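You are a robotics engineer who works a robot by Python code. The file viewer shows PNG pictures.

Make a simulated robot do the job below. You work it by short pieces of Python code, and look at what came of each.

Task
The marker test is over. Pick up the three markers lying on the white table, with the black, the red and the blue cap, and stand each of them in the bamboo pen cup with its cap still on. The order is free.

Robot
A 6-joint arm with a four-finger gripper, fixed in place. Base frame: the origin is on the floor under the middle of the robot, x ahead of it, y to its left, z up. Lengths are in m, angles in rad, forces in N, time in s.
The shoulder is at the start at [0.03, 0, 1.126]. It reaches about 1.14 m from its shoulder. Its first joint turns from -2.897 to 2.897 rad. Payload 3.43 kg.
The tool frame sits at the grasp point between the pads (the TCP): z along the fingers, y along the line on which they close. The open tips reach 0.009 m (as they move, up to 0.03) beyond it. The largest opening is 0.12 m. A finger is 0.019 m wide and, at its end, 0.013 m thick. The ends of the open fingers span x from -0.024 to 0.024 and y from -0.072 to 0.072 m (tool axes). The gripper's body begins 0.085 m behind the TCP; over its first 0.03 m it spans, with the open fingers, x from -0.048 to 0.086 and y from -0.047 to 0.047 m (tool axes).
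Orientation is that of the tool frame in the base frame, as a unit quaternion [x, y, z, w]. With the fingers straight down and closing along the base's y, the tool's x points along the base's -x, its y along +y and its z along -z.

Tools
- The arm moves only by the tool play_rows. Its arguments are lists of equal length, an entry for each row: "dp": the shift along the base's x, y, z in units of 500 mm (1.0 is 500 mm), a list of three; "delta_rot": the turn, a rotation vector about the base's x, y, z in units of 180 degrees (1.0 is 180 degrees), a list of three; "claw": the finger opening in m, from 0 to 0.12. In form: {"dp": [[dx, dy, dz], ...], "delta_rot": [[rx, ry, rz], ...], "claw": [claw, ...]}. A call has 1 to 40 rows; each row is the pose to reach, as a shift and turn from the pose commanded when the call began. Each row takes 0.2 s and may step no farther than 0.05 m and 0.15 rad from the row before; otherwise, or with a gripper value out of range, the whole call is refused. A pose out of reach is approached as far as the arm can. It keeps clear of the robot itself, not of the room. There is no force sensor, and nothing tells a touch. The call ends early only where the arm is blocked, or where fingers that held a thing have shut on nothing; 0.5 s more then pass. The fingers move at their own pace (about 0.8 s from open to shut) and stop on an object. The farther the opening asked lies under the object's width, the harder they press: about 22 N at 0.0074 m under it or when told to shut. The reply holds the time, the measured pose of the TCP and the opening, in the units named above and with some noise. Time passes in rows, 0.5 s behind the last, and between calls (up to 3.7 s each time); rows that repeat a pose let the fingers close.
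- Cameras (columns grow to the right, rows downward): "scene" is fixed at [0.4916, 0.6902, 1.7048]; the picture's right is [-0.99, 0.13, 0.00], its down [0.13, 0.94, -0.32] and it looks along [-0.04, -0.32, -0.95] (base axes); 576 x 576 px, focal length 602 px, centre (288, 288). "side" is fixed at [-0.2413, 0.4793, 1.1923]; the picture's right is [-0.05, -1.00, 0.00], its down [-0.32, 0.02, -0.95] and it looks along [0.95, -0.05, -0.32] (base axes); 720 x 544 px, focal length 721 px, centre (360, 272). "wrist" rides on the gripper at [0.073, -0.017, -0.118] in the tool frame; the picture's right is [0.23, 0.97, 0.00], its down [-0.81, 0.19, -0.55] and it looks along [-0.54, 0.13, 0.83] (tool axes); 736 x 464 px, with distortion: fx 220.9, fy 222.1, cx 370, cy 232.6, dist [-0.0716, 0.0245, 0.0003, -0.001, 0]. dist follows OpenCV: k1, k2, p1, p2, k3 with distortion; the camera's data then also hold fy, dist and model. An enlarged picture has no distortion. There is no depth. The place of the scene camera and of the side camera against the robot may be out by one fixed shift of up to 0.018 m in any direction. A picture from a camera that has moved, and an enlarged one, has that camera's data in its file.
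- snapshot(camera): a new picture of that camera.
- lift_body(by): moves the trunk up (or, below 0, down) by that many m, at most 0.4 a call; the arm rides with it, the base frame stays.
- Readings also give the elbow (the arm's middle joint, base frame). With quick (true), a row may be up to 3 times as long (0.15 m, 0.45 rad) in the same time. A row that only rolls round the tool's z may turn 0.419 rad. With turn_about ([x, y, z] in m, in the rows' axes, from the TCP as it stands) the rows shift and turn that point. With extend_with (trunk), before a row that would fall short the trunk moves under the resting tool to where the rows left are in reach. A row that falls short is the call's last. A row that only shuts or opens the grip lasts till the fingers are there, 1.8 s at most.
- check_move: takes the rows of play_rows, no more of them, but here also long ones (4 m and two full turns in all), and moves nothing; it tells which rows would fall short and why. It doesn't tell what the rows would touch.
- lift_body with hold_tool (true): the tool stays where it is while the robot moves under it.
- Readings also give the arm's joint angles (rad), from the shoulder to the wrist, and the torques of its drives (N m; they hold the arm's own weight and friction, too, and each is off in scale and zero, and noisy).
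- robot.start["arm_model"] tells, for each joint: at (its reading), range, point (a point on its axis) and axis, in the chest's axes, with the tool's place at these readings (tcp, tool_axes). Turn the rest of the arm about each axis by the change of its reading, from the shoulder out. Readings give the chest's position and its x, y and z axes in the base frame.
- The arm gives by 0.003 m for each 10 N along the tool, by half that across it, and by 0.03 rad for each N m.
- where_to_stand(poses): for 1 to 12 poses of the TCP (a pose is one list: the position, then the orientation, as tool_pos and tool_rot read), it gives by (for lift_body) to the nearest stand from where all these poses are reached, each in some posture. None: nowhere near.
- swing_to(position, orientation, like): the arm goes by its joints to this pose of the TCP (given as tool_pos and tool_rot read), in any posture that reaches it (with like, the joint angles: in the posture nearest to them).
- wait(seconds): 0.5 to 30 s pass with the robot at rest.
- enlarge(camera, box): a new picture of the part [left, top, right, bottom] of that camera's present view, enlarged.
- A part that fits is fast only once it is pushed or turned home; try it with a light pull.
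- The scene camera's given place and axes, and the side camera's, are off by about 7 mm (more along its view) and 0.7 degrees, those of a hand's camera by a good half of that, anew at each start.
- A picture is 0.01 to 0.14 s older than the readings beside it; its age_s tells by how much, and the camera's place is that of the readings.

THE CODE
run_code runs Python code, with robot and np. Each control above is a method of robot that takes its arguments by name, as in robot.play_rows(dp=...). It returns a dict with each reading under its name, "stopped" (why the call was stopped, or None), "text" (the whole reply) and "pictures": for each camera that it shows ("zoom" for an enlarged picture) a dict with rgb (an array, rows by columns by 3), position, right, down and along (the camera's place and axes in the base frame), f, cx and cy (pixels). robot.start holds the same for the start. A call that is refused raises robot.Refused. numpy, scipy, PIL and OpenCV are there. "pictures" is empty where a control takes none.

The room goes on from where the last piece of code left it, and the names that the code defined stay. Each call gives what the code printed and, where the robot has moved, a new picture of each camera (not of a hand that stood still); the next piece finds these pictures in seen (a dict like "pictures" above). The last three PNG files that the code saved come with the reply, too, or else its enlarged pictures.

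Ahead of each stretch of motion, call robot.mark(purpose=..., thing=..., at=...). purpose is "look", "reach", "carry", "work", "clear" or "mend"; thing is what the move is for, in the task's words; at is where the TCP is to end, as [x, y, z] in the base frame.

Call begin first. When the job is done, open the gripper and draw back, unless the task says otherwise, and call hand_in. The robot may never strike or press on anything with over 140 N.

Request:
begin()

```text
The code runs in /workdir/runs/start0.
clock: 0.0
tool_pos: [0.5314, 0.137, 1.0597]
tool_rot: [0.001, 1.0, -0.001, -0.002]
opening: 0.1193
joint angles: [-0.264, 0.255, 0.0, 2.196, 0.0, 1.569, 0.262]
joint torques: [0.57, -24.18, -0.31, -11.75, 0.07, 0.02, -0.53]
elbow: [0.1305, 0.027, 1.5257]
trunk travel left (down, up): [-0.113, 0.427]
chest position: [0.0033, 0.0013, 1.1253]
chest axes: [[1.0, 0.0004, -0.0024], [-0.0004, 1.0, -0.0012], [0.0024, 0.0012, 1.0]]
at 0 s; pictures: scene, wrist, side
```

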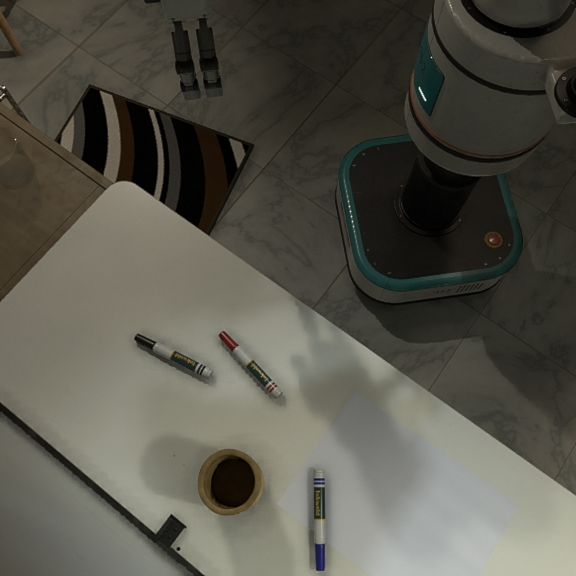

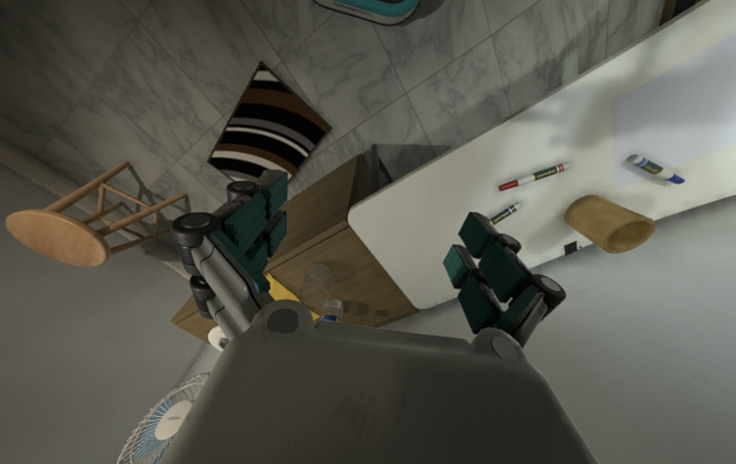

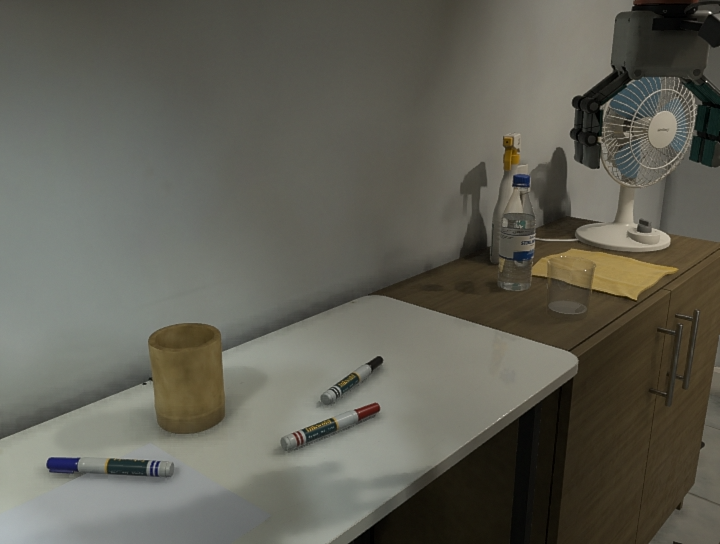

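```python
from PIL import Image
import json
print(robot.start.keys())
print(robot.start['arm_model'])
for k,v in robot.start['pictures'].items():
    print(k,{a:b for a,b in v.items() if a!='rgb'})
z1=robot.enlarge(camera='scene',box=[110,300,350,576])['pictures']['zoom']
z2=robot.enlarge(camera='side',box=[20,300,420,520])['pictures']['zoom']
z3=robot.enlarge(camera='wrist',box=[470,120,720,280])['pictures']['zoom']
for i,z in enumerate([z1,z2,z3]):
    Image.fromarray(z['rgb']).save(f'z{i}.png'); print(z['rgb'].shape,{a:b for a,b in z.items() if a!='rgb'})
```

```text
dict_keys(['stopped', 'text', 'clock', 'tool_pos', 'tool_rot', 'opening', 'joint angles', 'joint torques', 'elbow', 'trunk travel left (down, up)', 'chest position', 'chest axes', 'pictures', 'arm_model'])
{'at': [-0.26285, 0.25499, 0.0, 2.19597, -0.00017, 1.56923, 0.2625], 'range': [[-2.86234, 2.86234], [-0.90757, 1.46608], [0.0, 0.0], [0.48869, 2.9147], [-2.86234, 2.86234], [-2.00713, 2.00713], [-3.00197, 3.00197]], 'point': [[0.0277, -0.0011, -0.1742], [0.0272, -0.0013, 0.0008], [0.0574, 0.0067, 0.1216], [0.1276, 0.0255, 0.4036], [0.4288, 0.1067, 0.1797], [0.5254, 0.1327, 0.18], [0.5256, 0.1328, 0.115]], 'axis': [[0.0024, 0.0012, -1.0], [0.0, 0.0, 0.0], [0.0, 0.0, 0.0], [0.0, 0.0, 0.0], [0.9656, 0.2599, 0.0027], [-0.2599, 0.9656, 0.0002], [0.0039, 0.0013, -1.0]], 'slides': [False, False, False, False, False, False, False], 'tcp': [0.5263, 0.133, -0.063], 'tool_axes': [[-1.0, -0.0004, -0.0039], [-0.0004, 1.0, 0.0013], [0.0039, 0.0013, -1.0]]}
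scene {'position': array([0.4916, 0.6902, 1.7048]), 'right': array([-0.9912,  0.1323,  0.    ]), 'down': array([ 0.1254,  0.9395, -0.3188]), 'along': array([-0.0422, -0.316 , -0.9478]), 'f': 601.8, 'cx': 288.0, 'cy': 288.0, 'age_s': 0.026}
wrist {'position': array([0.4577, 0.1187, 1.1767]), 'right': array([-0.2307,  0.973 , -0.0011]), 'down': array([0.8108, 0.1929, 0.5526]), 'along': array([ 0.5379,  0.1266, -0.8334]), 'f': 220.9, 'cx': 370.0, 'cy': 232.6, 'fy': 222.1, 'dist': array([-0.0716,  0.0245,  0.0003, -0.001 ,  0.    ]), 'model': 'radial', 'age_s': 0.031}
side {'position': array([-0.2413,  0.4793,  1.1923]), 'right': array([-0.0479, -0.9989,  0.    ]), 'down': array([-0.3209,  0.0154, -0.947 ]), 'along': array([ 0.9459, -0.0453, -0.3213]), 'f': 721.3, 'cx': 360.0, 'cy': 272.0, 'age_s': 0.04}
(576, 576, 3) {'position': array([0.4916, 0.6902, 1.7048]), 'right': array([-0.9912,  0.1323,  0.    ]), 'down': array([ 0.1254,  0.9395, -0.3188]), 'along': array([-0.0422, -0.316 , -0.9478]), 'f': 1256.0, 'cx': 409.0, 'cy': -25.0, 'age_s': 0.026}
(544, 720, 3) {'position': array([-0.2413,  0.4793,  1.1923]), 'right': array([-0.0479, -0.9989,  0.    ]), 'down': array([-0.3209,  0.0154, -0.947 ]), 'along': array([ 0.9459, -0.0453, -0.3213]), 'f': 1298.4, 'cx': 612.0, 'cy': 54.4, 'age_s': 0.04}
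(461, 736, 3) {'position': array([0.4577, 0.1187, 1.1767]), 'right': array([-0.2307,  0.973 , -0.0011]), 'down': array([0.8108, 0.1929, 0.5526]), 'along': array([ 0.5379,  0.1266, -0.8334]), 'f': 605.0, 'cx': -261.9, 'cy': 324.7, 'age_s': 0.031}
at 0 s; pictures: z0.png, z1.png, z2.png
```

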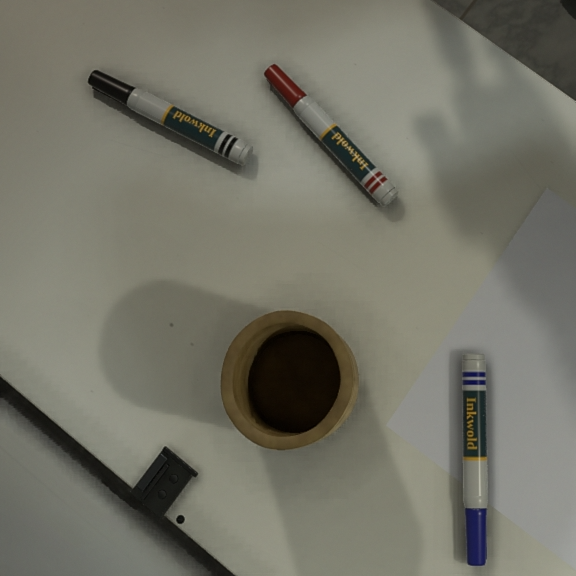

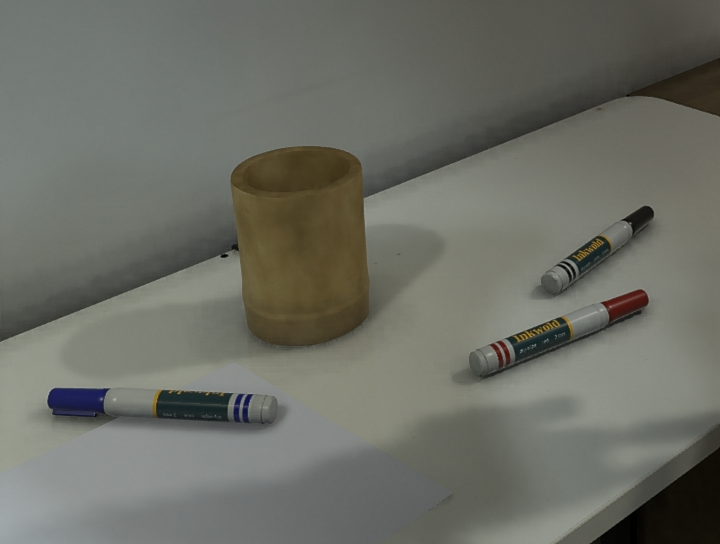

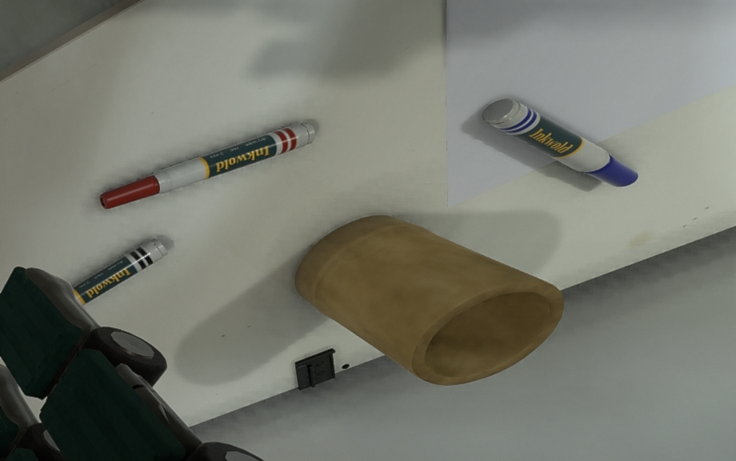

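```python
import cv2
from scipy.spatial.transform import Rotation as Rot
def ray(c,u,v):
    if 'dist' in c and c.get('dist') is not None:
        K=np.array([[c['f'],0,c['cx']],[0,c.get('fy',c['f']),c['cy']],[0,0,1]])
        p=cv2.undistortPointsIter(np.array([[[u,v]]],float),K,np.array(c['dist']),None,None,(3,100,1e-9))[0,0]
    else:
        p=((u-c['cx'])/c['f'],(v-c['cy'])/c['f'])
    d=np.array(c['right'])*p[0]+np.array(c['down'])*p[1]+np.array(c['along'])
    return np.array(c['position'],float),d/np.linalg.norm(d)
def proj(c,P):
    P=np.atleast_2d(P)-np.array(c['position'])
    X=np.stack([P@c['right'],P@c['down'],P@c['along']],1)
    if 'dist' in c and c.get('dist') is not None:
        K=np.array([[c['f'],0,c['cx']],[0,c.get('fy',c['f']),c['cy']],[0,0,1]])
        return cv2.projectPoints(X,np.zeros(3),np.zeros(3),K,np.array(c['dist']))[0][:,0]
    return np.stack([c['cx']+c['f']*X[:,0]/X[:,2],c['cy']+c['f']*X[:,1]/X[:,2]],1)
def tri(rays):
    A=np.zeros((3,3));b=np.zeros(3)
    for o,d in rays:
        M=np.eye(3)-np.outer(d,d);A+=M;b+=M@o
    P=np.linalg.solve(A,b)
    return P,[round(float(np.linalg.norm(np.cross(P-o,d))),4) for o,d in rays]
def onz(r,z):
    o,d=r; return o+d*(z-o[2])/d[2]
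np.set_printoptions(precision=4,suppress=True)
pts={'blk_cap':[(91,77),(651,211),None],'blk_end':[(248,155),(550,284),(163,247)],
'red_cap':[(269,68),(645,296),(103,201)],'red_end':[(391,200),(475,364),(313,130)],
'blu_cap':[(477,565),(50,400),(632,179)],'blu_end':[(474,355),(272,409),(499,111)],
'rim':[(289.5,380),(297,171),(487,331)],'paper':[(387,427),(232,366),(448,208)],'hole':[(180,519),(224,255),(346,367)]}
for k,v in pts.items():
    rs=[ray(c,*p) for c,p in zip([z1,z2,z3],v) if p]
    print(k,*tri(rs),' sc+side',*tri(rs[:2]), ' sc+wr', tri([rs[0],rs[-1]])[0])
a=robot.enlarge(camera='scene',box=[130,0,260,130])['pictures']['zoom']
b=robot.enlarge(camera='side',box=[540,0,720,190])['pictures']['zoom']
c=robot.enlarge(camera='wrist',box=[150,120,600,400])['pictures']['zoom']
for i,z in enumerate([a,b,c]):
    Image.fromarray(np.clip(z['rgb'].astype(float)*1.8,0,255).astype('uint8')).save(f'z{i}.png')
    print(proj(z,robot.start['tool_pos']))
```

```text
blk_cap [0.7113 0.4093 0.7319] [0.0076, 0.0076]  sc+side [0.7113 0.4093 0.7319] [0.0076, 0.0076]  sc+wr [0.7113 0.4093 0.7319]
blk_end [0.5894 0.4924 0.7393] [0.0054, 0.0086, 0.0045]  sc+side [0.593  0.49   0.7332] [0.0061, 0.0061]  sc+wr [0.5902 0.4978 0.7396]
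red_cap [0.5663 0.4255 0.7396] [0.0056, 0.0081, 0.0039]  sc+side [0.5697 0.423  0.7345] [0.0061, 0.0061]  sc+wr [0.5672 0.4306 0.7382]
red_end [0.4842 0.5406 0.74  ] [0.0063, 0.0085, 0.0039]  sc+side [0.4873 0.5391 0.7348] [0.0067, 0.0067]  sc+wr [0.4845 0.5465 0.7388]
blu_cap [0.4596 0.7997 0.7387] [0.007, 0.0094, 0.0033]  sc+side [0.4616 0.7999 0.7342] [0.0079, 0.0079]  sc+wr [0.4588 0.8069 0.7377]
blu_end [0.4413 0.6604 0.7387] [0.0068, 0.0083, 0.0022]  sc+side [0.4419 0.6599 0.736 ] [0.0074, 0.0074]  sc+wr [0.4406 0.6671 0.7362]
rim [0.5668 0.6611 0.8384] [0.008, 0.009, 0.003]  sc+side [0.57   0.661  0.8361] [0.0082, 0.0082]  sc+wr [0.5668 0.6692 0.8344]
paper [0.5107 0.7017 0.7271] [0.0067, 0.009, 0.0031]  sc+side [0.5124 0.7012 0.7229] [0.0076, 0.0076]  sc+wr [0.5105 0.7084 0.7258]
hole [0.6636 0.7429 0.7292] [0.0074, 0.0096, 0.0037]  sc+side [0.6678 0.7428 0.7245] [0.008, 0.008]  sc+wr [0.6641 0.7506 0.7268]
[[317.2733 225.6112]]
[[487.4331 444.6417]]
[[360.6868 183.043 ]]
at 0 s; pictures: z0.png, z1.png, z2.png
```

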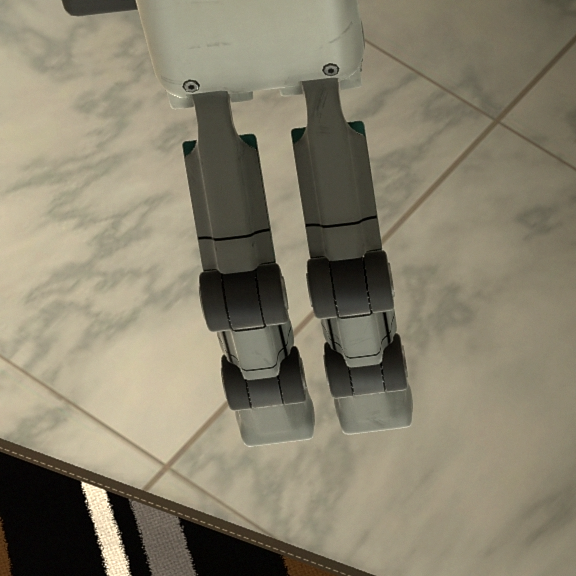

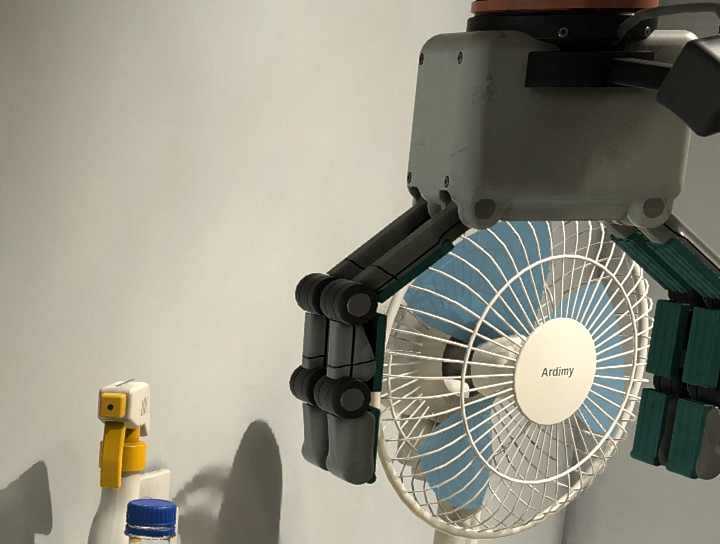

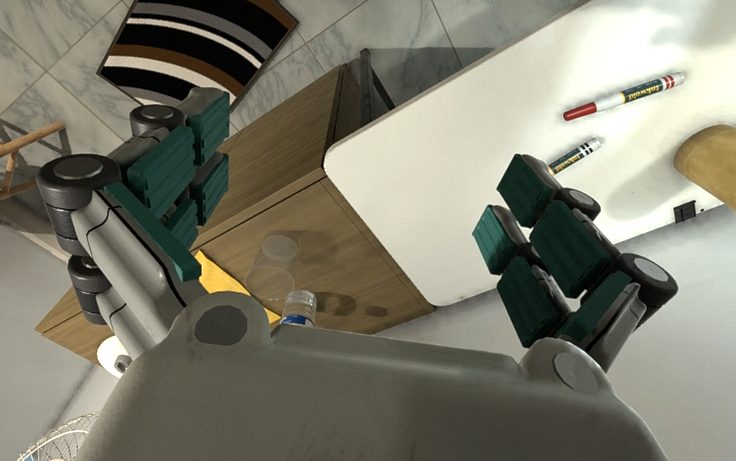

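```python
def zoom(cam,u,v,h,gain=1.6,name=None,hv=None):
    W,H={'scene':(576,576),'side':(720,544),'wrist':(736,464)}[cam]
    hv=hv or h*H/W
    u=min(max(u,h),W-h); v=min(max(v,hv),H-hv)
    z=robot.enlarge(camera=cam,box=[int(u-h),int(v-hv),int(u+h),int(v+hv)])['pictures']['zoom']
    if name: Image.fromarray(np.clip(z['rgb'].astype(float)*gain,0,255).astype('uint8')).save(name)
    return z
S0=robot.start
cs=zoom('scene',231,482,48,2.6,'a.png')
cd=zoom('side',188,378,80,2.0,'b.png')
bs=zoom('scene',319,519,57,1.7,'c.png')
```

```text
at 0 s; pictures: a.png, b.png, c.png
```

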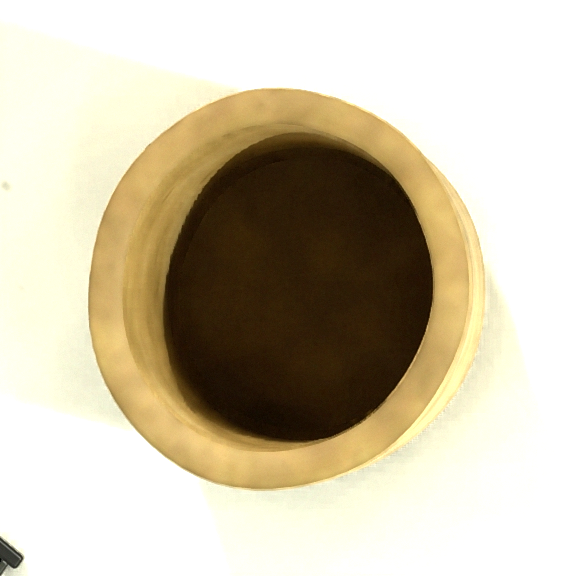

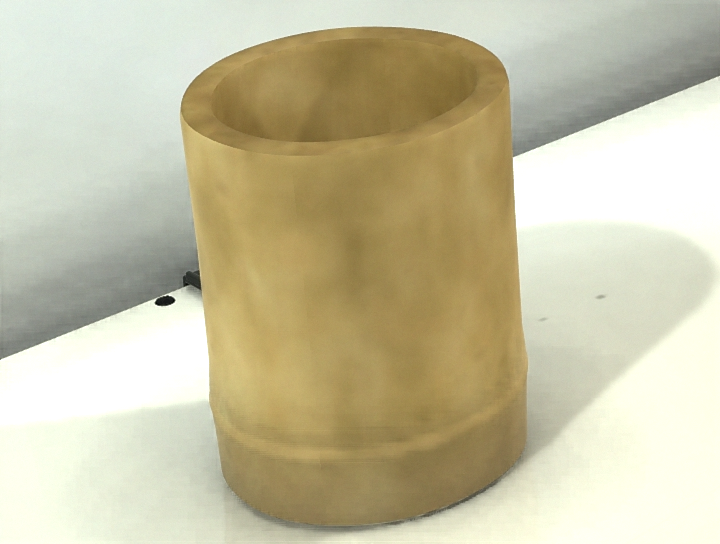

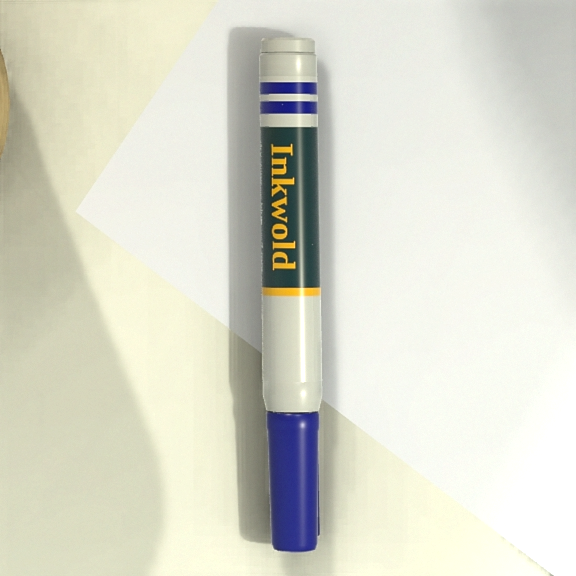

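```python
w0a=zoom('wrist',530,205,62,1.5,'a.png')
w0b=zoom('wrist',630,190,62,1.5,'b.png')
w0c=zoom('wrist',590,228,70,1.5,'c.png')
```

```text
at 0 s; pictures: a.png, b.png, c.png
```

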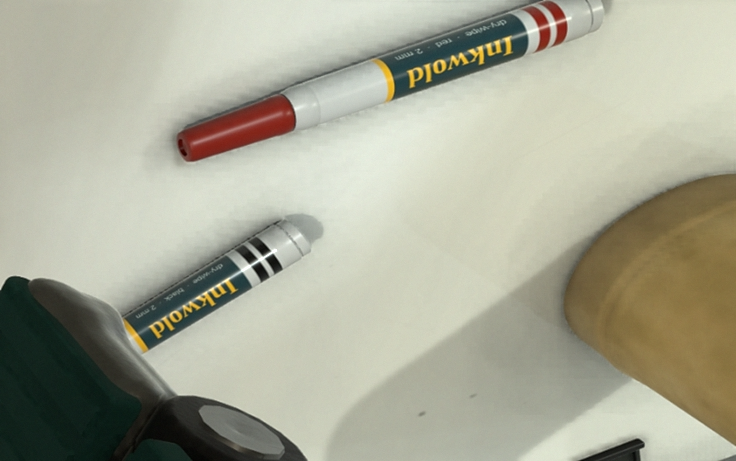

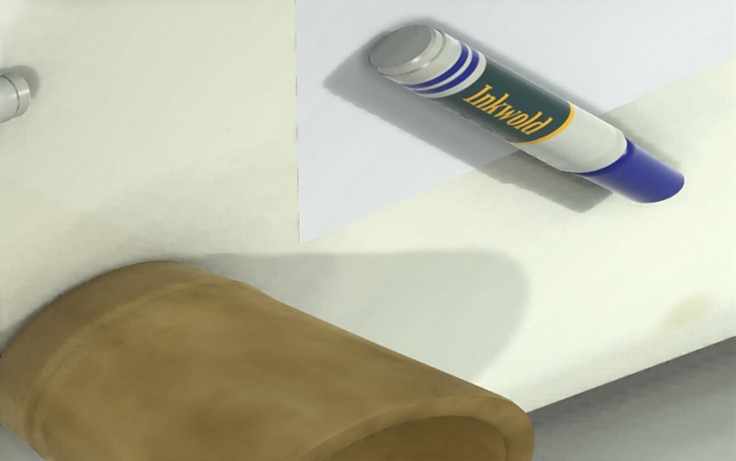

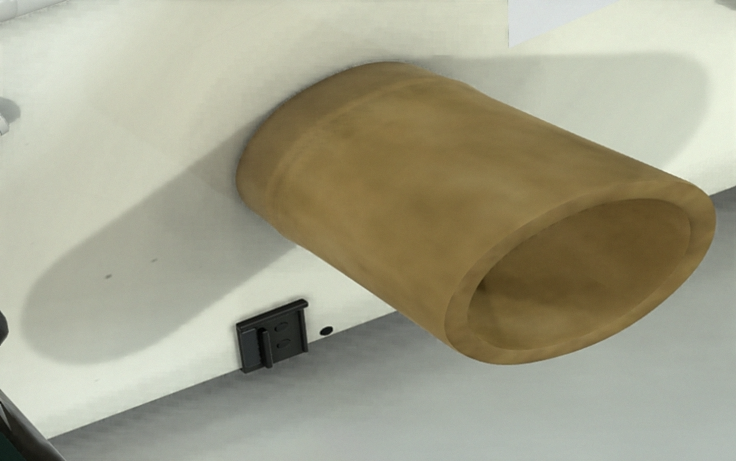

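```python
s0a=zoom('scene',210,385,82,1.5,'d.png')
d0a=zoom('side',320,400,75,1.6,'e.png')
d0b=zoom('side',115,460,75,1.6,'f.png')
```

```text
at 0 s; pictures: d.png, e.png, f.png
```

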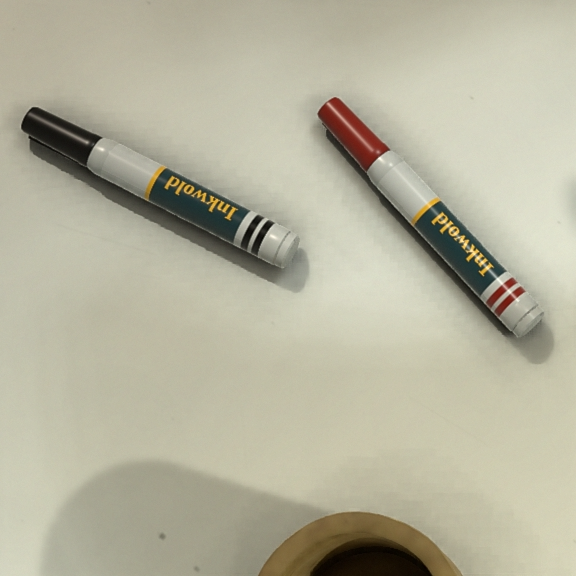

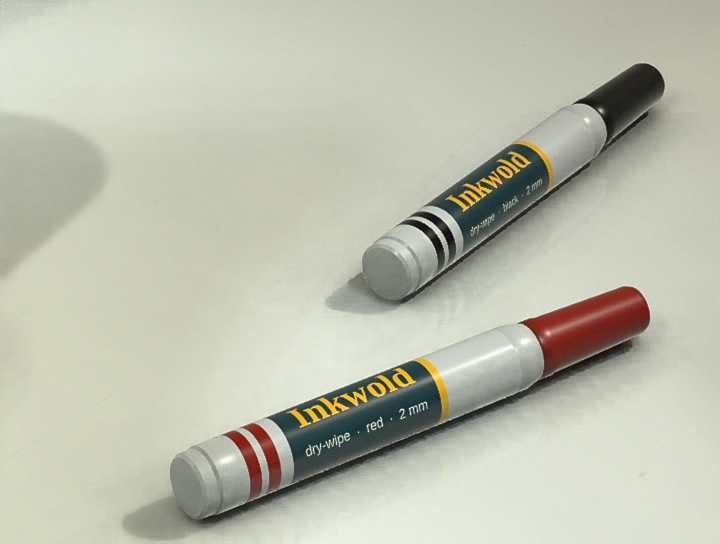

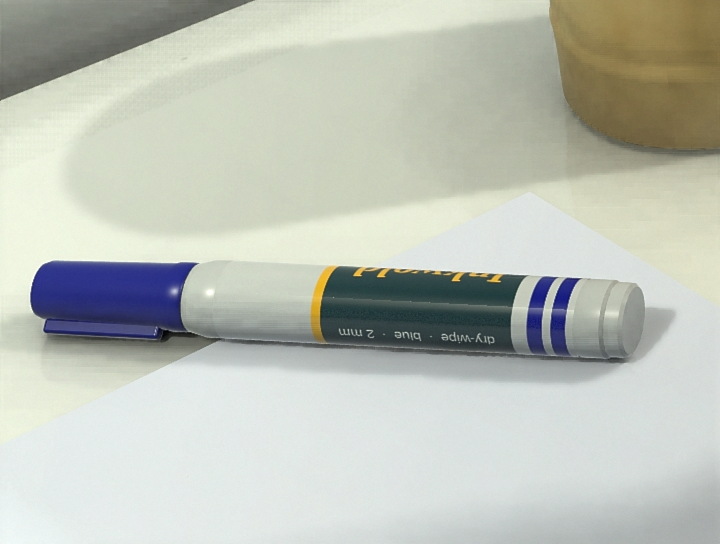

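```python
from scipy.spatial.transform import Slerp
def Rtool(az,pitch=0,roll=0):
    # az: azimuth of tool x when fingers are down; pitch: fingers swing up toward az; roll: about horizontal az axis
    a=np.radians(az); f=np.array([np.cos(a),np.sin(a),0]); z=np.array([0,0,-1.]); y=np.cross(z,f)
    R0=Rot.from_matrix(np.stack([f,y,z],1))
    return Rot.from_rotvec(f*np.radians(roll))*Rot.from_rotvec(y*np.radians(pitch))*R0
cmd={'p':np.array(S0['tool_pos'],float),'R':Rot.from_quat(S0['tool_rot']),'g':0.12}
def rows_of(poses):
    return dict(dp=[((p-cmd['p'])/0.5).tolist() for p,R,g in poses],
                delta_rot=[((R*cmd['R'].inv()).as_rotvec()/np.pi).tolist() for p,R,g in poses],
                claw=[float(g) for p,R,g in poses])
def plan(wps,vmax=0.04,wmax=0.12,blend=0.12):
    W=[(cmd['p'],cmd['R'],cmd['g'])]+[(np.array(p,float),R,g) for p,R,g in wps]
    L=[max(np.linalg.norm(b[0]-a[0])/vmax,(b[1]*a[1].inv()).magnitude()/wmax,0.3) for a,b in zip(W,W[1:])]
    T=np.r_[0,np.cumsum(L)]; N=600; t=np.linspace(0,T[-1],N)
    P=np.stack([np.interp(t,T,[w[0][i] for w in W]) for i in range(3)],1)
    Q=Slerp(T,Rot.concatenate([w[1] for w in W]))(np.clip(t,0,T[-1])).as_quat()
    for i in range(1,N):
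        if Q[i]@Q[i-1]<0: Q[i]*=-1
    G=np.interp(t,T,[w[2] for w in W]); X=np.c_[P,Q,G]; Y=X.copy(); h=int(blend*N)
    for i in range(N):
        k=min(h,i,N-1-i); Y[i]=X[i-k:i+k+1].mean(0)
    Rs=Rot.from_quat(Y[:,3:7])
    ds=np.maximum(np.linalg.norm(np.diff(Y[:,:3],axis=0),axis=1)/vmax,(Rs[1:]*Rs[:-1].inv()).magnitude()/wmax)+1e-9
    s=np.r_[0,np.cumsum(ds)]; n=2
    while True:
        v=np.array([min(1,(i+1)/3,(n-i)/3.5) for i in range(n)])
        if v.sum()>=s[-1]: break
        n+=1
    ss=np.cumsum(v)/v.sum()*s[-1]
    Z=np.stack([np.interp(ss,s,Y[:,j]) for j in range(8)],1)
    return [(z[:3],Rot.from_quat(z[3:7]),float(np.clip(z[7],0,0.12))) for z in Z]
log=[]
def play(poses,**kw):
    r=robot.play_rows(**rows_of(poses),**kw)
    cmd['p'],cmd['R'],cmd['g']=poses[-1]
    log.append(r)
    print(len(poses),'rows; stopped:',r['stopped'],'pos',r['tool_pos'],'err',np.array(r['tool_pos'])-cmd['p'],'roterr',(Rot.from_quat(r['tool_rot'])*cmd['R'].inv()).as_rotvec(),'open',r['opening'])
    print(' q',r['joint angles'],'tau',r['joint torques'],'chest',r['chest position'])
    return r
def chk(poses): print(robot.check_move(**rows_of([(np.array(p,float),R,g) for p,R,g in poses]))['text'])
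print(Rtool(110,80).as_matrix())
pre=(np.array([0.607,0.484,0.83]),Rtool(146,0),0.045)
pl=plan([((0.60,0.45,0.90),Rtool(148),0.05),pre])
print(len(pl)); chk(pl)
chk([pre,((0.607,0.484,0.76),Rtool(146),0.04),((0.6,0.52,0.88),Rtool(135,30),0.04),((0.58,0.62,0.98),Rtool(120,80),0.04),((0.575,0.645,0.98),Rtool(120,90),0.04),((0.575,0.645,0.87),Rtool(120,90),0.04)])
print(robot.where_to_stand(poses=[list(p)+R.as_quat().tolist() for p,R in [((0.607,0.484,0.76),Rtool(146)),((0.444,0.69,0.76),Rtool(-97.5)),((0.575,0.645,0.87),Rtool(120,90)),((0.53,0.69,0.87),Rtool(-20,90))]])['text'])
```

```text
[[-0.0594  0.9397 -0.3368]
 [ 0.1632  0.342   0.9254]
 [ 0.9848 -0.     -0.1736]]
14
every row is in reach
would fall short: row 6 (row 6: joint 2 at its end (1 is at the shoulder); short by 0.036 m and 0.0 rad; the last pose is in reach with the trunk moved by -0.05 m; with extend_with the robot looks for a place from which the rows are in reach)
by: -0.1
at 0 s; pictures: scene, wrist, side
```

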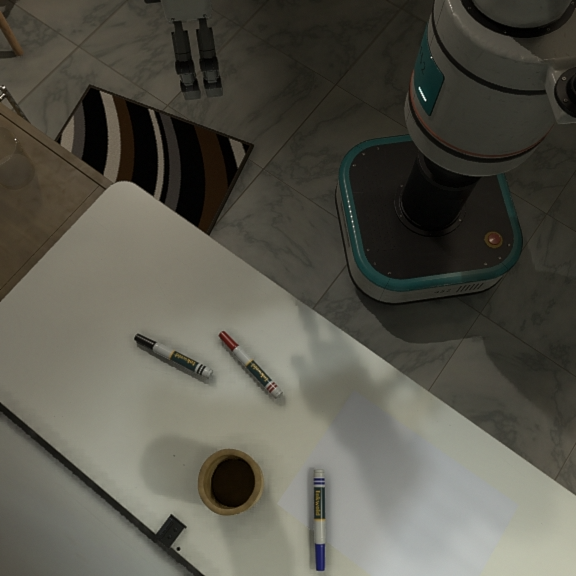

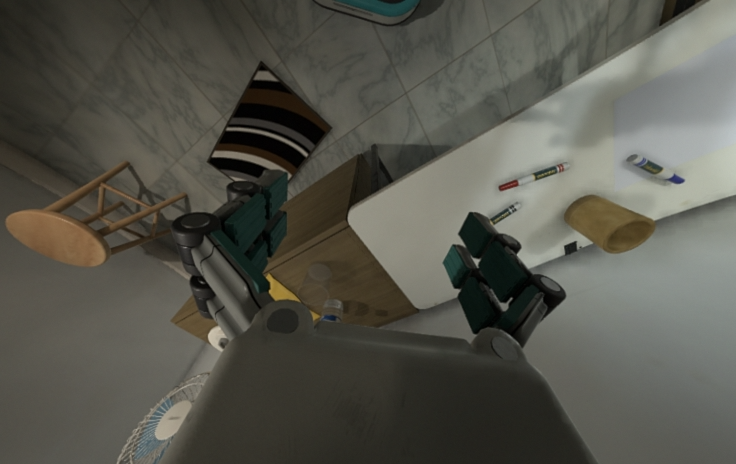

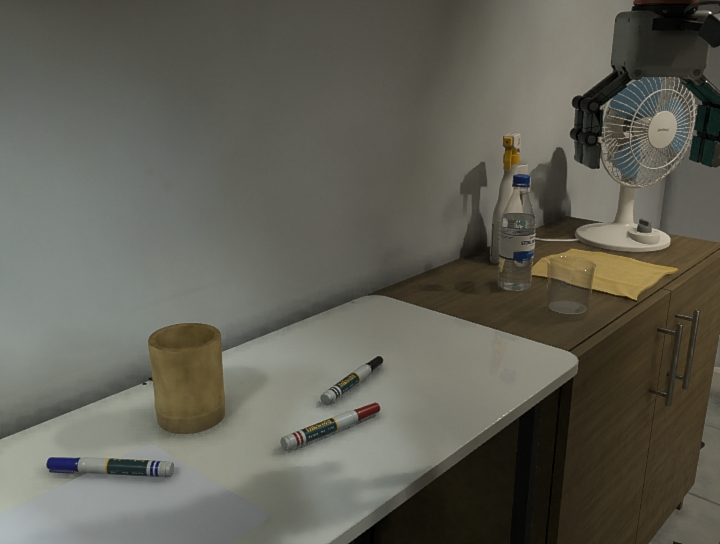

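```python
from scipy.optimize import least_squares
am=S0['arm_model']; q0=np.array(am['at']); PT=np.array(am['point']); AX=np.array(am['axis'],float)
AX[1]=AX[5]; AX[3]=AX[5]; AX[2]=[0,0,1]
AX/=np.linalg.norm(AX,axis=1)[:,None]
CA=np.array(S0['chest axes']).T
def fk(q,chest):
    R=np.eye(3); t=np.zeros(3); J=[]
    for i in range(7):
        J.append(R@PT[i]+t)
        Ri=Rot.from_rotvec(AX[i]*(q[i]-q0[i])).as_matrix()
        t=t+R@(PT[i]-Ri@PT[i]); R=R@Ri
    p=R@np.array(am['tcp'])+t
    return CA@p+chest, Rot.from_matrix(CA@R@np.array(am['tool_axes']).T), np.array(J)@CA.T+chest
def ik(p,R,q,chest):
    def f(x):
        a,b,_=fk(np.insert(x,2,0),chest); return np.r_[a-p,0.3*(b*R.inv()).as_rotvec()]
    s=least_squares(f,np.delete(q,2)); return np.insert(s.x,2,0),np.linalg.norm(s.fun)
ch=np.array(S0['chest position'])-[0,0,0.1]
print(fk(np.array(S0['joint angles']),np.array(S0['chest position']))[0])
q=q0
for nm,p,R in [('blk',(0.607,0.484,0.76),Rtool(146)),('red',(0.497,0.525,0.76),Rtool(125)),('blu',(0.444,0.69,0.76),Rtool(-97.5))]:
    qq,e=ik(np.array(p),R,q0,ch); print(nm,qq,round(e,4))
for az in (80,95,110,120):
  for pit in (70,80,90):
    qq,e=ik(np.array([0.575,0.655,0.885]),Rtool(az,pit),np.array([-0.6,1.1,1.2,1.5,1.3,1.8,1.8])[[0,1,2,2,3,4,5]],ch); print(az,pit,qq,round(e,4),fk(qq,ch)[2][5])
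for az in (-30,-15,0,15):
  for pit in (70,80,90):
    qq,e=ik(np.array([0.55,0.675,0.885]),Rtool(az,pit),np.array([-1.1,1.1,1.2,-1.5,1.3,-1.8,-1.8])[[0,1,2,2,3,4,5]],ch); print(az,pit,qq,round(e,4),fk(qq,ch)[2][5])
sc=S0['pictures']['scene']
for uv in [(0,405),(205,576),(135,184),(576,495)]: print(onz(ray(sc,*uv),0.727))
```

```text
[0.5293 0.1351 1.0609]
blk [-0.698   1.011   0.      1.4873  0.0001  1.5234  1.2919] 0.0
red [-0.8439  0.9035  0.      1.6889  0.0001  1.4293  1.8043] 0.0
blu [-1.0306  1.1428  0.      1.2388  0.0001  1.6401 -0.4089] 0.0
80 70 [-0.7053  0.885   0.      1.8213  1.3285  0.6643  1.5997] 0.0 [0.5354 0.4301 0.9681]
80 80 [-0.6946  0.9411  0.      1.8334  1.6876  0.694   1.2739] 0.0 [0.5335 0.4193 0.9272]
80 90 [-0.691   1.0135  0.      1.8167  1.9813  0.7846  1.0195] 0.0 [0.5329 0.4157 0.885 ]
95 70 [-0.6479  0.9682  0.      1.6599  1.2681  0.9854  1.5871] 0.0 [0.595  0.4275 0.9681]
95 80 [-0.6347  1.0239  0.      1.6645  1.5137  1.0009  1.3994] 0.0 [0.5959 0.4166 0.9272]
95 90 [-0.6302  1.0936  0.      1.6446  1.7404  1.0518  1.2385] 0.0 [0.5962 0.4129 0.885 ]
110 70 [-0.6153  1.0842  0.      1.4356  1.2274  1.2967  1.5972] 0.0 [0.6532 0.4404 0.9681]
110 80 [-0.6014  1.1411  0.      1.4293  1.422   1.3022  1.4938] 0.0 [0.6569 0.4301 0.9272]
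110 90 [-0.5967  1.2095  0.      1.4033  1.6117  1.3258  1.404 ] 0.0 [0.6582 0.4267 0.885 ]
120 70 [-0.6065  1.184   0.      1.2432  1.2191  1.5005  1.6218] 0.0 [0.6892 0.4573 0.9681]
120 80 [-0.5929  1.2439  0.      1.2259  1.3973  1.4987  1.5644] 0.0 [0.6947 0.4478 0.9272]
120 90 [-0.5883  1.3135  0.      1.1921  1.5745  1.5056  1.5161] 0.0 [0.6966 0.4446 0.885 ]
-30 70 [-1.1833  1.3586  0.      0.908  -1.2466  1.7603 -1.7001] 0.0 [0.3523 0.7892 0.9681]
-30 80 [-1.196   1.4316  0.      0.8598 -1.4197  1.7438 -1.7043] 0.0 [0.3428 0.7947 0.9272]
-30 90 [-1.2003  1.5148  0.      0.7941 -1.5926  1.7227 -1.7146] 0.0 [0.3396 0.7965 0.885 ]
-15 70 [-1.1837  1.1586  0.      1.2918 -1.219   1.4536 -1.6143] 0.0 [0.3294 0.7341 0.9681]
-15 80 [-1.1975  1.2176  0.      1.2776 -1.4     1.4537 -1.5464] 0.0 [0.3189 0.737  0.9272]
-15 90 [-1.2022  1.2867  0.      1.246  -1.5794  1.4646 -1.4887] 0.0 [0.3153 0.7379 0.885 ]
0 70 [-1.1632  1.0231  0.      1.5535 -1.2436  1.146  -1.5892] 0.0 [0.3217 0.675  0.9681]
0 80 [-1.177   1.0791  0.      1.5531 -1.4581  1.1563 -1.4482] 0.0 [0.3107 0.675  0.9272]
0 90 [-1.1817  1.1479  0.      1.5305 -1.6627  1.1925 -1.3258] 0.0 [0.307 0.675 0.885]
15 70 [-1.1186  0.9236  0.      1.7463 -1.2958  0.8301 -1.5905] 0.0 [0.3294 0.6159 0.9681]
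15 80 [-1.1309  0.9793  0.      1.7549 -1.5851  0.8516 -1.3462] 0.0 [0.3188 0.6131 0.9272]
15 90 [-1.1351  1.0503  0.      1.7368 -1.8402  0.9195 -1.1432] 0.0 [0.3153 0.6121 0.885 ]
[0.9337 0.4998 0.727 ]
[0.6289 0.7927 0.727 ]
[0.6977 0.1294 0.727 ]
[0.0538 0.7554 0.727 ]
at 0 s; pictures: none, as the robot has not moved
```

```python
robot.mark(purpose='reach',thing='marker with the black cap',at=[0.608,0.484,0.76])
r=robot.lift_body(by=-0.1); print(r['text'])
cmd['p']=cmd['p']+[0,0,-0.1]
r=play(plan([((0.602,0.45,0.88),Rtool(148),0.04),((0.608,0.484,0.815),Rtool(145),0.04)]))
```

```text
clock: 1.8
tool_pos: [0.5316, 0.1355, 0.9583]
tool_rot: [0.001, 1.0, -0.001, -0.002]
opening: 0.1193
joint angles: [-0.264, 0.257, 0.0, 2.197, 0.0, 1.571, 0.262]
joint torques: [0.72, -24.24, -0.25, -11.78, 0.05, 0.0, -0.55]
elbow: [0.1322, 0.0283, 1.428]
trunk travel left (down, up): [-0.013, 0.527]
chest position: [0.0028, 0.0004, 1.0259]
chest axes: [[1.0, 0.0, -0.0024], [0.0, 1.0, -0.0012], [0.0024, 0.0012, 1.0]]
13 rows; stopped: None pos [0.6053, 0.4806, 0.8147] err [-0.0027 -0.0034 -0.0003] roterr [-0.0031 -0.0032  0.0015] open 0.0417
 q [-0.695, 0.915, 0.0, 2.176, -0.005, 1.567, 1.306] tau [0.64, -41.21, -0.5, -12.14, 0.14, -0.07, -0.52] chest [0.0032, 0.0035, 1.0262]
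at 6 s; pictures: scene, wrist, side
```

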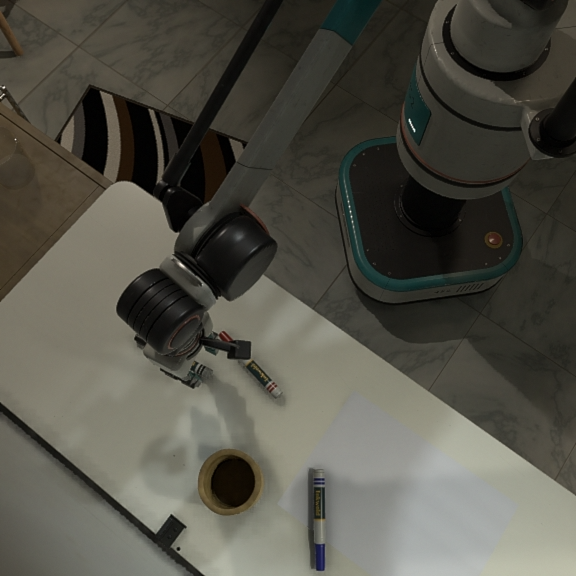

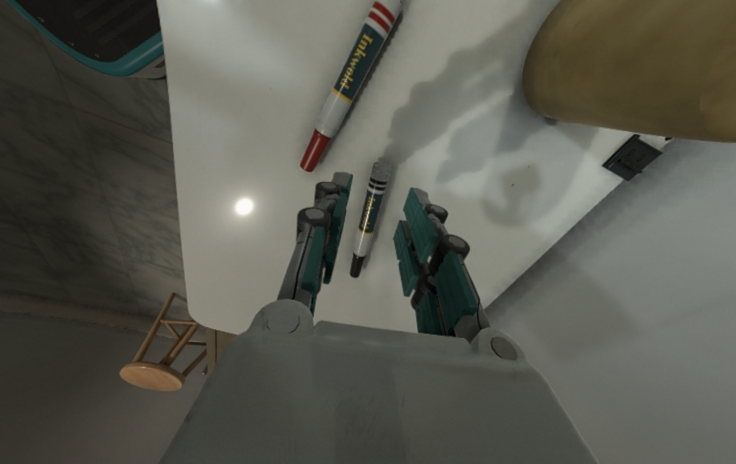

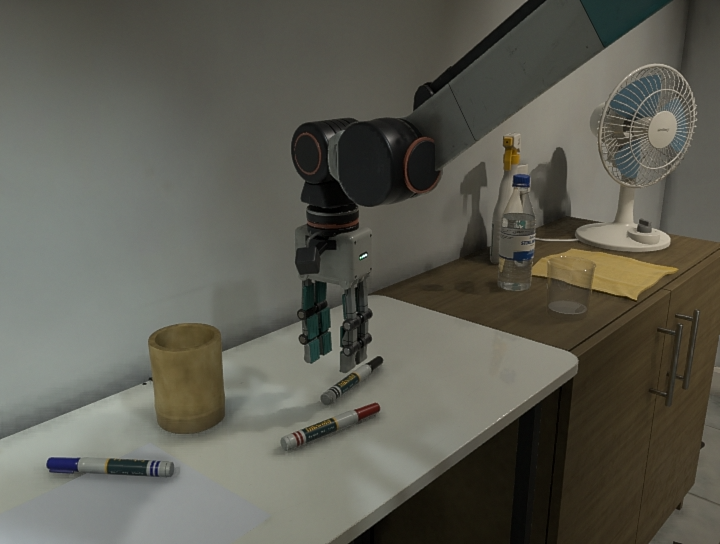

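```python
P1=dict(seen); R1=log[-1]
w1a=zoom('wrist',368,215,115,1.7,'a.png')
w1b=zoom('wrist',590,160,100,1.7,'b.png')
d1a=zoom('side',340,365,62,1.9,'c.png')
for z in (P1['wrist'],w1a,w1b): print(z['position'],z['along'],z['f'],z['cx'],z['cy'])
for i in range(3):
    s=robot.snapshot(camera='wrist'); print(s.keys(), s['pictures']['wrist']['position'])
```

```text
[0.5358 0.5067 0.9328] [ 0.5161 -0.2091 -0.8306] 220.9 370.0 232.6
[0.5358 0.5067 0.9328] [ 0.5161 -0.2091 -0.8306] 686.9 373.7 288.6
[0.5358 0.5067 0.9328] [ 0.5161 -0.2091 -0.8306] 759.4 -416.2 494.3
dict_keys(['stopped', 'text', 'taken', 'pictures']) [0.5358 0.5067 0.9328]
dict_keys(['stopped', 'text', 'taken', 'pictures']) [0.5358 0.5067 0.9328]
dict_keys(['stopped', 'text', 'taken', 'pictures']) [0.5358 0.5067 0.9328]
at 6 s; pictures: a.png, b.png, c.png
```

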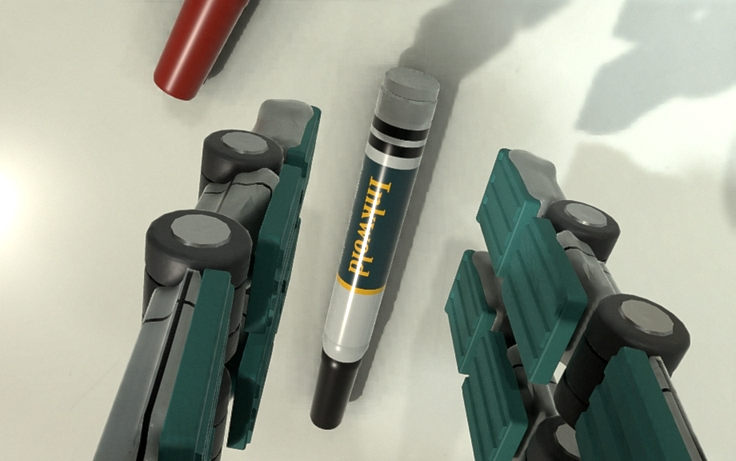

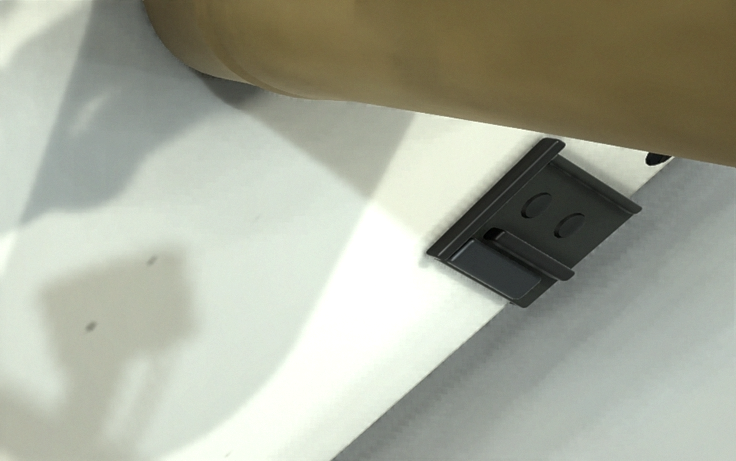

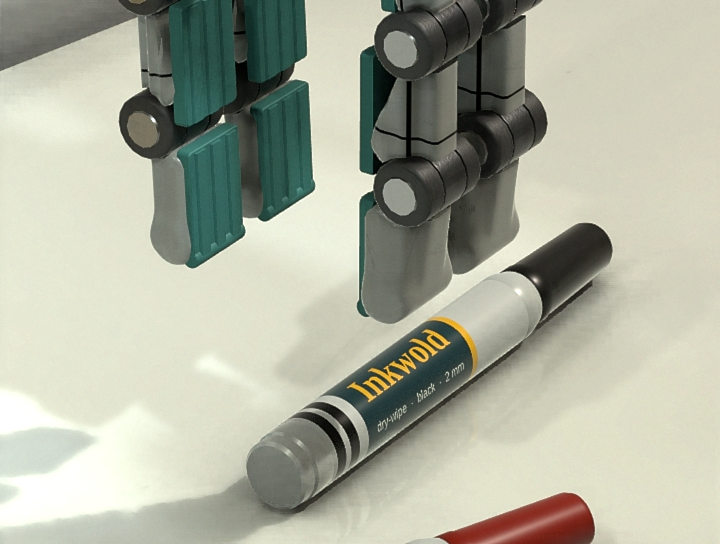

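```python
def tp(r): return np.array(r['tool_pos'],float),Rot.from_quat(r['tool_rot'])
def tag(z,kind,r): z['kind']=kind; z['tool']=tp(r); z['id']=r['clock']; return z
for z in (z1,cs,bs,s0a,a): tag(z,'scene',S0)
for z in (z2,cd,d0a,d0b,b): tag(z,'side',S0)
for z in (z3,w0a,w0b,w0c,c): tag(z,'wrist',S0)
tag(w1a,'wrist',R1);tag(w1b,'wrist',R1);tag(d1a,'side',R1)
fa,fb,fc=a,b,c
OBS={'dot1':[(w0a,421,413),(s0a,162,536),(cd,601,297),(w1b,91,326)],
'dot2':[(w0a,473,396),(s0a,195,568),(cd,543,319),(w1b,152,261)],
'hole':[(w0c,326,331),(cd,165,301),(z1,180,519),(w1b,659,156)],
'paper':[(w0b,300,246),(d0b,530,192),(bs,76,211)],
'blk_end':[(s0a,291,252),(d0a,384,272),(w1a,413,82),(w0a,296,236)],
'blk_cap':[(s0a,28,119),(d0a,650,80),(w1a,325,418)],
'red_end':[(s0a,530,326),(d0a,185,488),(z3,313,130)],
'red_cap':[(s0a,328,106),(d0a,637,309),(w0a,184,146),(w1a,173,87)],
'blu_end':[(bs,287,39),(d0b,634,321),(w0b,402,47)],
'blu_cap':[(bs,295,550),(d0b,40,289),(w0b,661,186)],
'rim':[(cs,279,289),(cd,345,88)]}
h=0.0208
TOBS=[(w1a,(0.0235,h),501,149),(w1a,(0.0055,h),475,218),(w1a,(-0.0055,h),466,250),(w1a,(-0.0235,h),444,308),(w1a,(0.0235,-h),321,108),
(d1a,(0.0235,h),194,267),(d1a,(0.0055,h),245,234),(d1a,(-0.0055,h),267,220),(d1a,(-0.0235,h),315,189),(d1a,(0.0235,-h),359,314),
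(fc,(0.0235,0.0597,0.009),516,153),(fc,(0.0055,0.0597,0.009),496,188),(fc,(-0.0055,0.0597,0.009),488,204),(fc,(-0.0235,0.0597,0.009),472,234),(fc,(0.0235,-0.0597,0.009),230,93)]
def corr(z,X):
    k={'scene':0,'side':6,'wrist':12}[z['kind']]; t=X[k:k+3]; w=X[k+3:k+6]
    if k==12: t=z['tool'][1].apply(t); w=z['tool'][1].apply(w)
    R=Rot.from_rotvec(w); o=dict(z); o['position']=z['position']+t
    for n in ('right','down','along'): o[n]=R.apply(z[n])
    return o
def BA():
    names=list(OBS); ids=sorted({o[0]['id'] for v in OBS.values() for o in v}|{o[0]['id'] for o in TOBS})
    X0=np.r_[np.zeros(18),0.03,0.727,np.concatenate([tri([ray(*o) for o in OBS[n]])[0] for n in names]),np.zeros(6*len(ids))]
    def res(X):
        out=[X[0:3]/0.012,X[3:6]/0.01,X[6:9]/0.012,X[9:12]/0.01,(X[0:3]-X[6:9])/0.01,X[12:15]/0.003,X[15:18]/0.006,[(X[18]-0.0295)/0.002]]
        D=X[20+3*len(names):].reshape(-1,6); out+= [D[:,:3].ravel()/0.0007,D[:,3:].ravel()/0.002]
        def e(z,P,u,v,mv=True):
            o,d=ray(corr(z,X),u,v)
            if mv and z['kind']=='wrist':
                dd=D[ids.index(z['id'])]; o=o+dd[:3]; d=d+np.cross(dd[3:],d)
            return np.cross(P-o,d)/0.0005
        for i,n in enumerate(names):
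            P=X[20+3*i:23+3*i]
            for z,u,v in OBS[n]: out.append(e(z,P,u,v))
            if n in('dot1','dot2','hole','paper'): out.append([(P[2]-X[19])/0.0005])
            if n.endswith('_end') or n.endswith('_cap'): out.append([(P[2]-X[19]-0.0085)/0.0007])
        for z,pt,u,v in TOBS:
            P=z['tool'][0]+z['tool'][1].apply(list(pt)+[X[18]]*(3-len(pt)))
            if z['kind']!='wrist': P=P+D[ids.index(z['id'])][:3]
            out.append(e(z,P,u,v,False))
        return np.concatenate(out)
    s=least_squares(res,X0,loss='soft_l1',x_scale=0.001); X=s.x
    sd=np.sqrt(np.diag(np.linalg.inv(s.jac.T@s.jac)))
    print('cost',s.cost,'max',np.abs(s.fun).max(),'\n',X[:18].reshape(3,6),'tipz,table',X[18:20],sd[18:20])
    L={n:X[20+3*i:23+3*i] for i,n in enumerate(names)}
    for i,n in enumerate(names): print(n,L[n],sd[20+3*i:23+3*i])
    return X,L
X,L=BA()
for m in ('blk','red','blu'):
    d=L[m+'_end']-L[m+'_cap']; print(m,np.linalg.norm(d),np.degrees(np.arctan2(d[1],d[0])))
```

```text
cost 47.09513707322117 max 4.95211866370952 
 [[ 0.0036 -0.0039 -0.0117 -0.0015 -0.0006 -0.0142]
 [ 0.0028  0.0162 -0.0009  0.0019 -0.0037 -0.0084]
 [ 0.0034 -0.002  -0.0038  0.0002 -0.0021  0.0122]] tipz,table [0.0261 0.7315] [0.0008 0.0013]
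dot1 [0.6618 0.6088 0.7313] [0.0016 0.0011 0.0013]
dot2 [0.6484 0.6247 0.7314] [0.0016 0.0011 0.0013]
hole [0.6673 0.7416 0.7315] [0.002  0.0015 0.0013]
paper [0.5152 0.7012 0.7315] [0.0018 0.0014 0.0013]
blk_end [0.5925 0.4939 0.7398] [0.0013 0.0008 0.0013]
blk_cap [0.7056 0.4141 0.74  ] [0.0016 0.001  0.0013]
red_end [0.4867 0.5434 0.7411] [0.0016 0.0011 0.0014]
red_cap [0.5678 0.4286 0.74  ] [0.0012 0.0008 0.0012]
blu_end [0.4452 0.6621 0.74  ] [0.0016 0.0015 0.0013]
blu_cap [0.4656 0.8004 0.7401] [0.002  0.0018 0.0014]
rim [0.5721 0.6627 0.8415] [0.0018 0.0013 0.0013]
blk 0.13843883973502652 144.79357796717125
red 0.14058731972469188 125.2269501511672
blu 0.13975792123928277 -98.38824549316101
at 6 s; pictures: none, as the robot has not moved
```

```python
def grasp_of(m,e=0.019):
    d=L[m+'_end']-L[m+'_cap']; d[2]=0; d/=np.linalg.norm(d)
    p=L[m+'_end']-e*d; p[2]=0.7595
    return p,np.degrees(np.arctan2(d[1],d[0]))
cmd['p']=np.array(R1['tool_pos'],float)
gp,gaz=grasp_of('blk'); print(gp,gaz)
robot.mark(purpose='reach',thing='marker with the black cap',at=gp.tolist())
r=play(plan([(gp,Rtool(gaz),0.04)],vmax=0.022))
w2=zoom('wrist',368,215,115,1.8,'a.png')
d2=zoom('side',340,385,62,2.0,'b.png')
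```

```text
[0.608  0.4829 0.7595] 144.79357796717122
5 rows; stopped: None pos [0.6099, 0.4837, 0.7601] err [0.0019 0.0008 0.0006] roterr [-0.0031 -0.0032  0.0051] open 0.0417
 q [-0.696, 1.007, 0.0, 2.251, -0.005, 1.567, 1.307] tau [0.67, -41.92, -0.26, -11.84, 0.08, 0.01, -0.43] chest [0.0034, 0.0036, 1.0262]
at 7 s; pictures: scene, wrist, side, a.png, b.png
```

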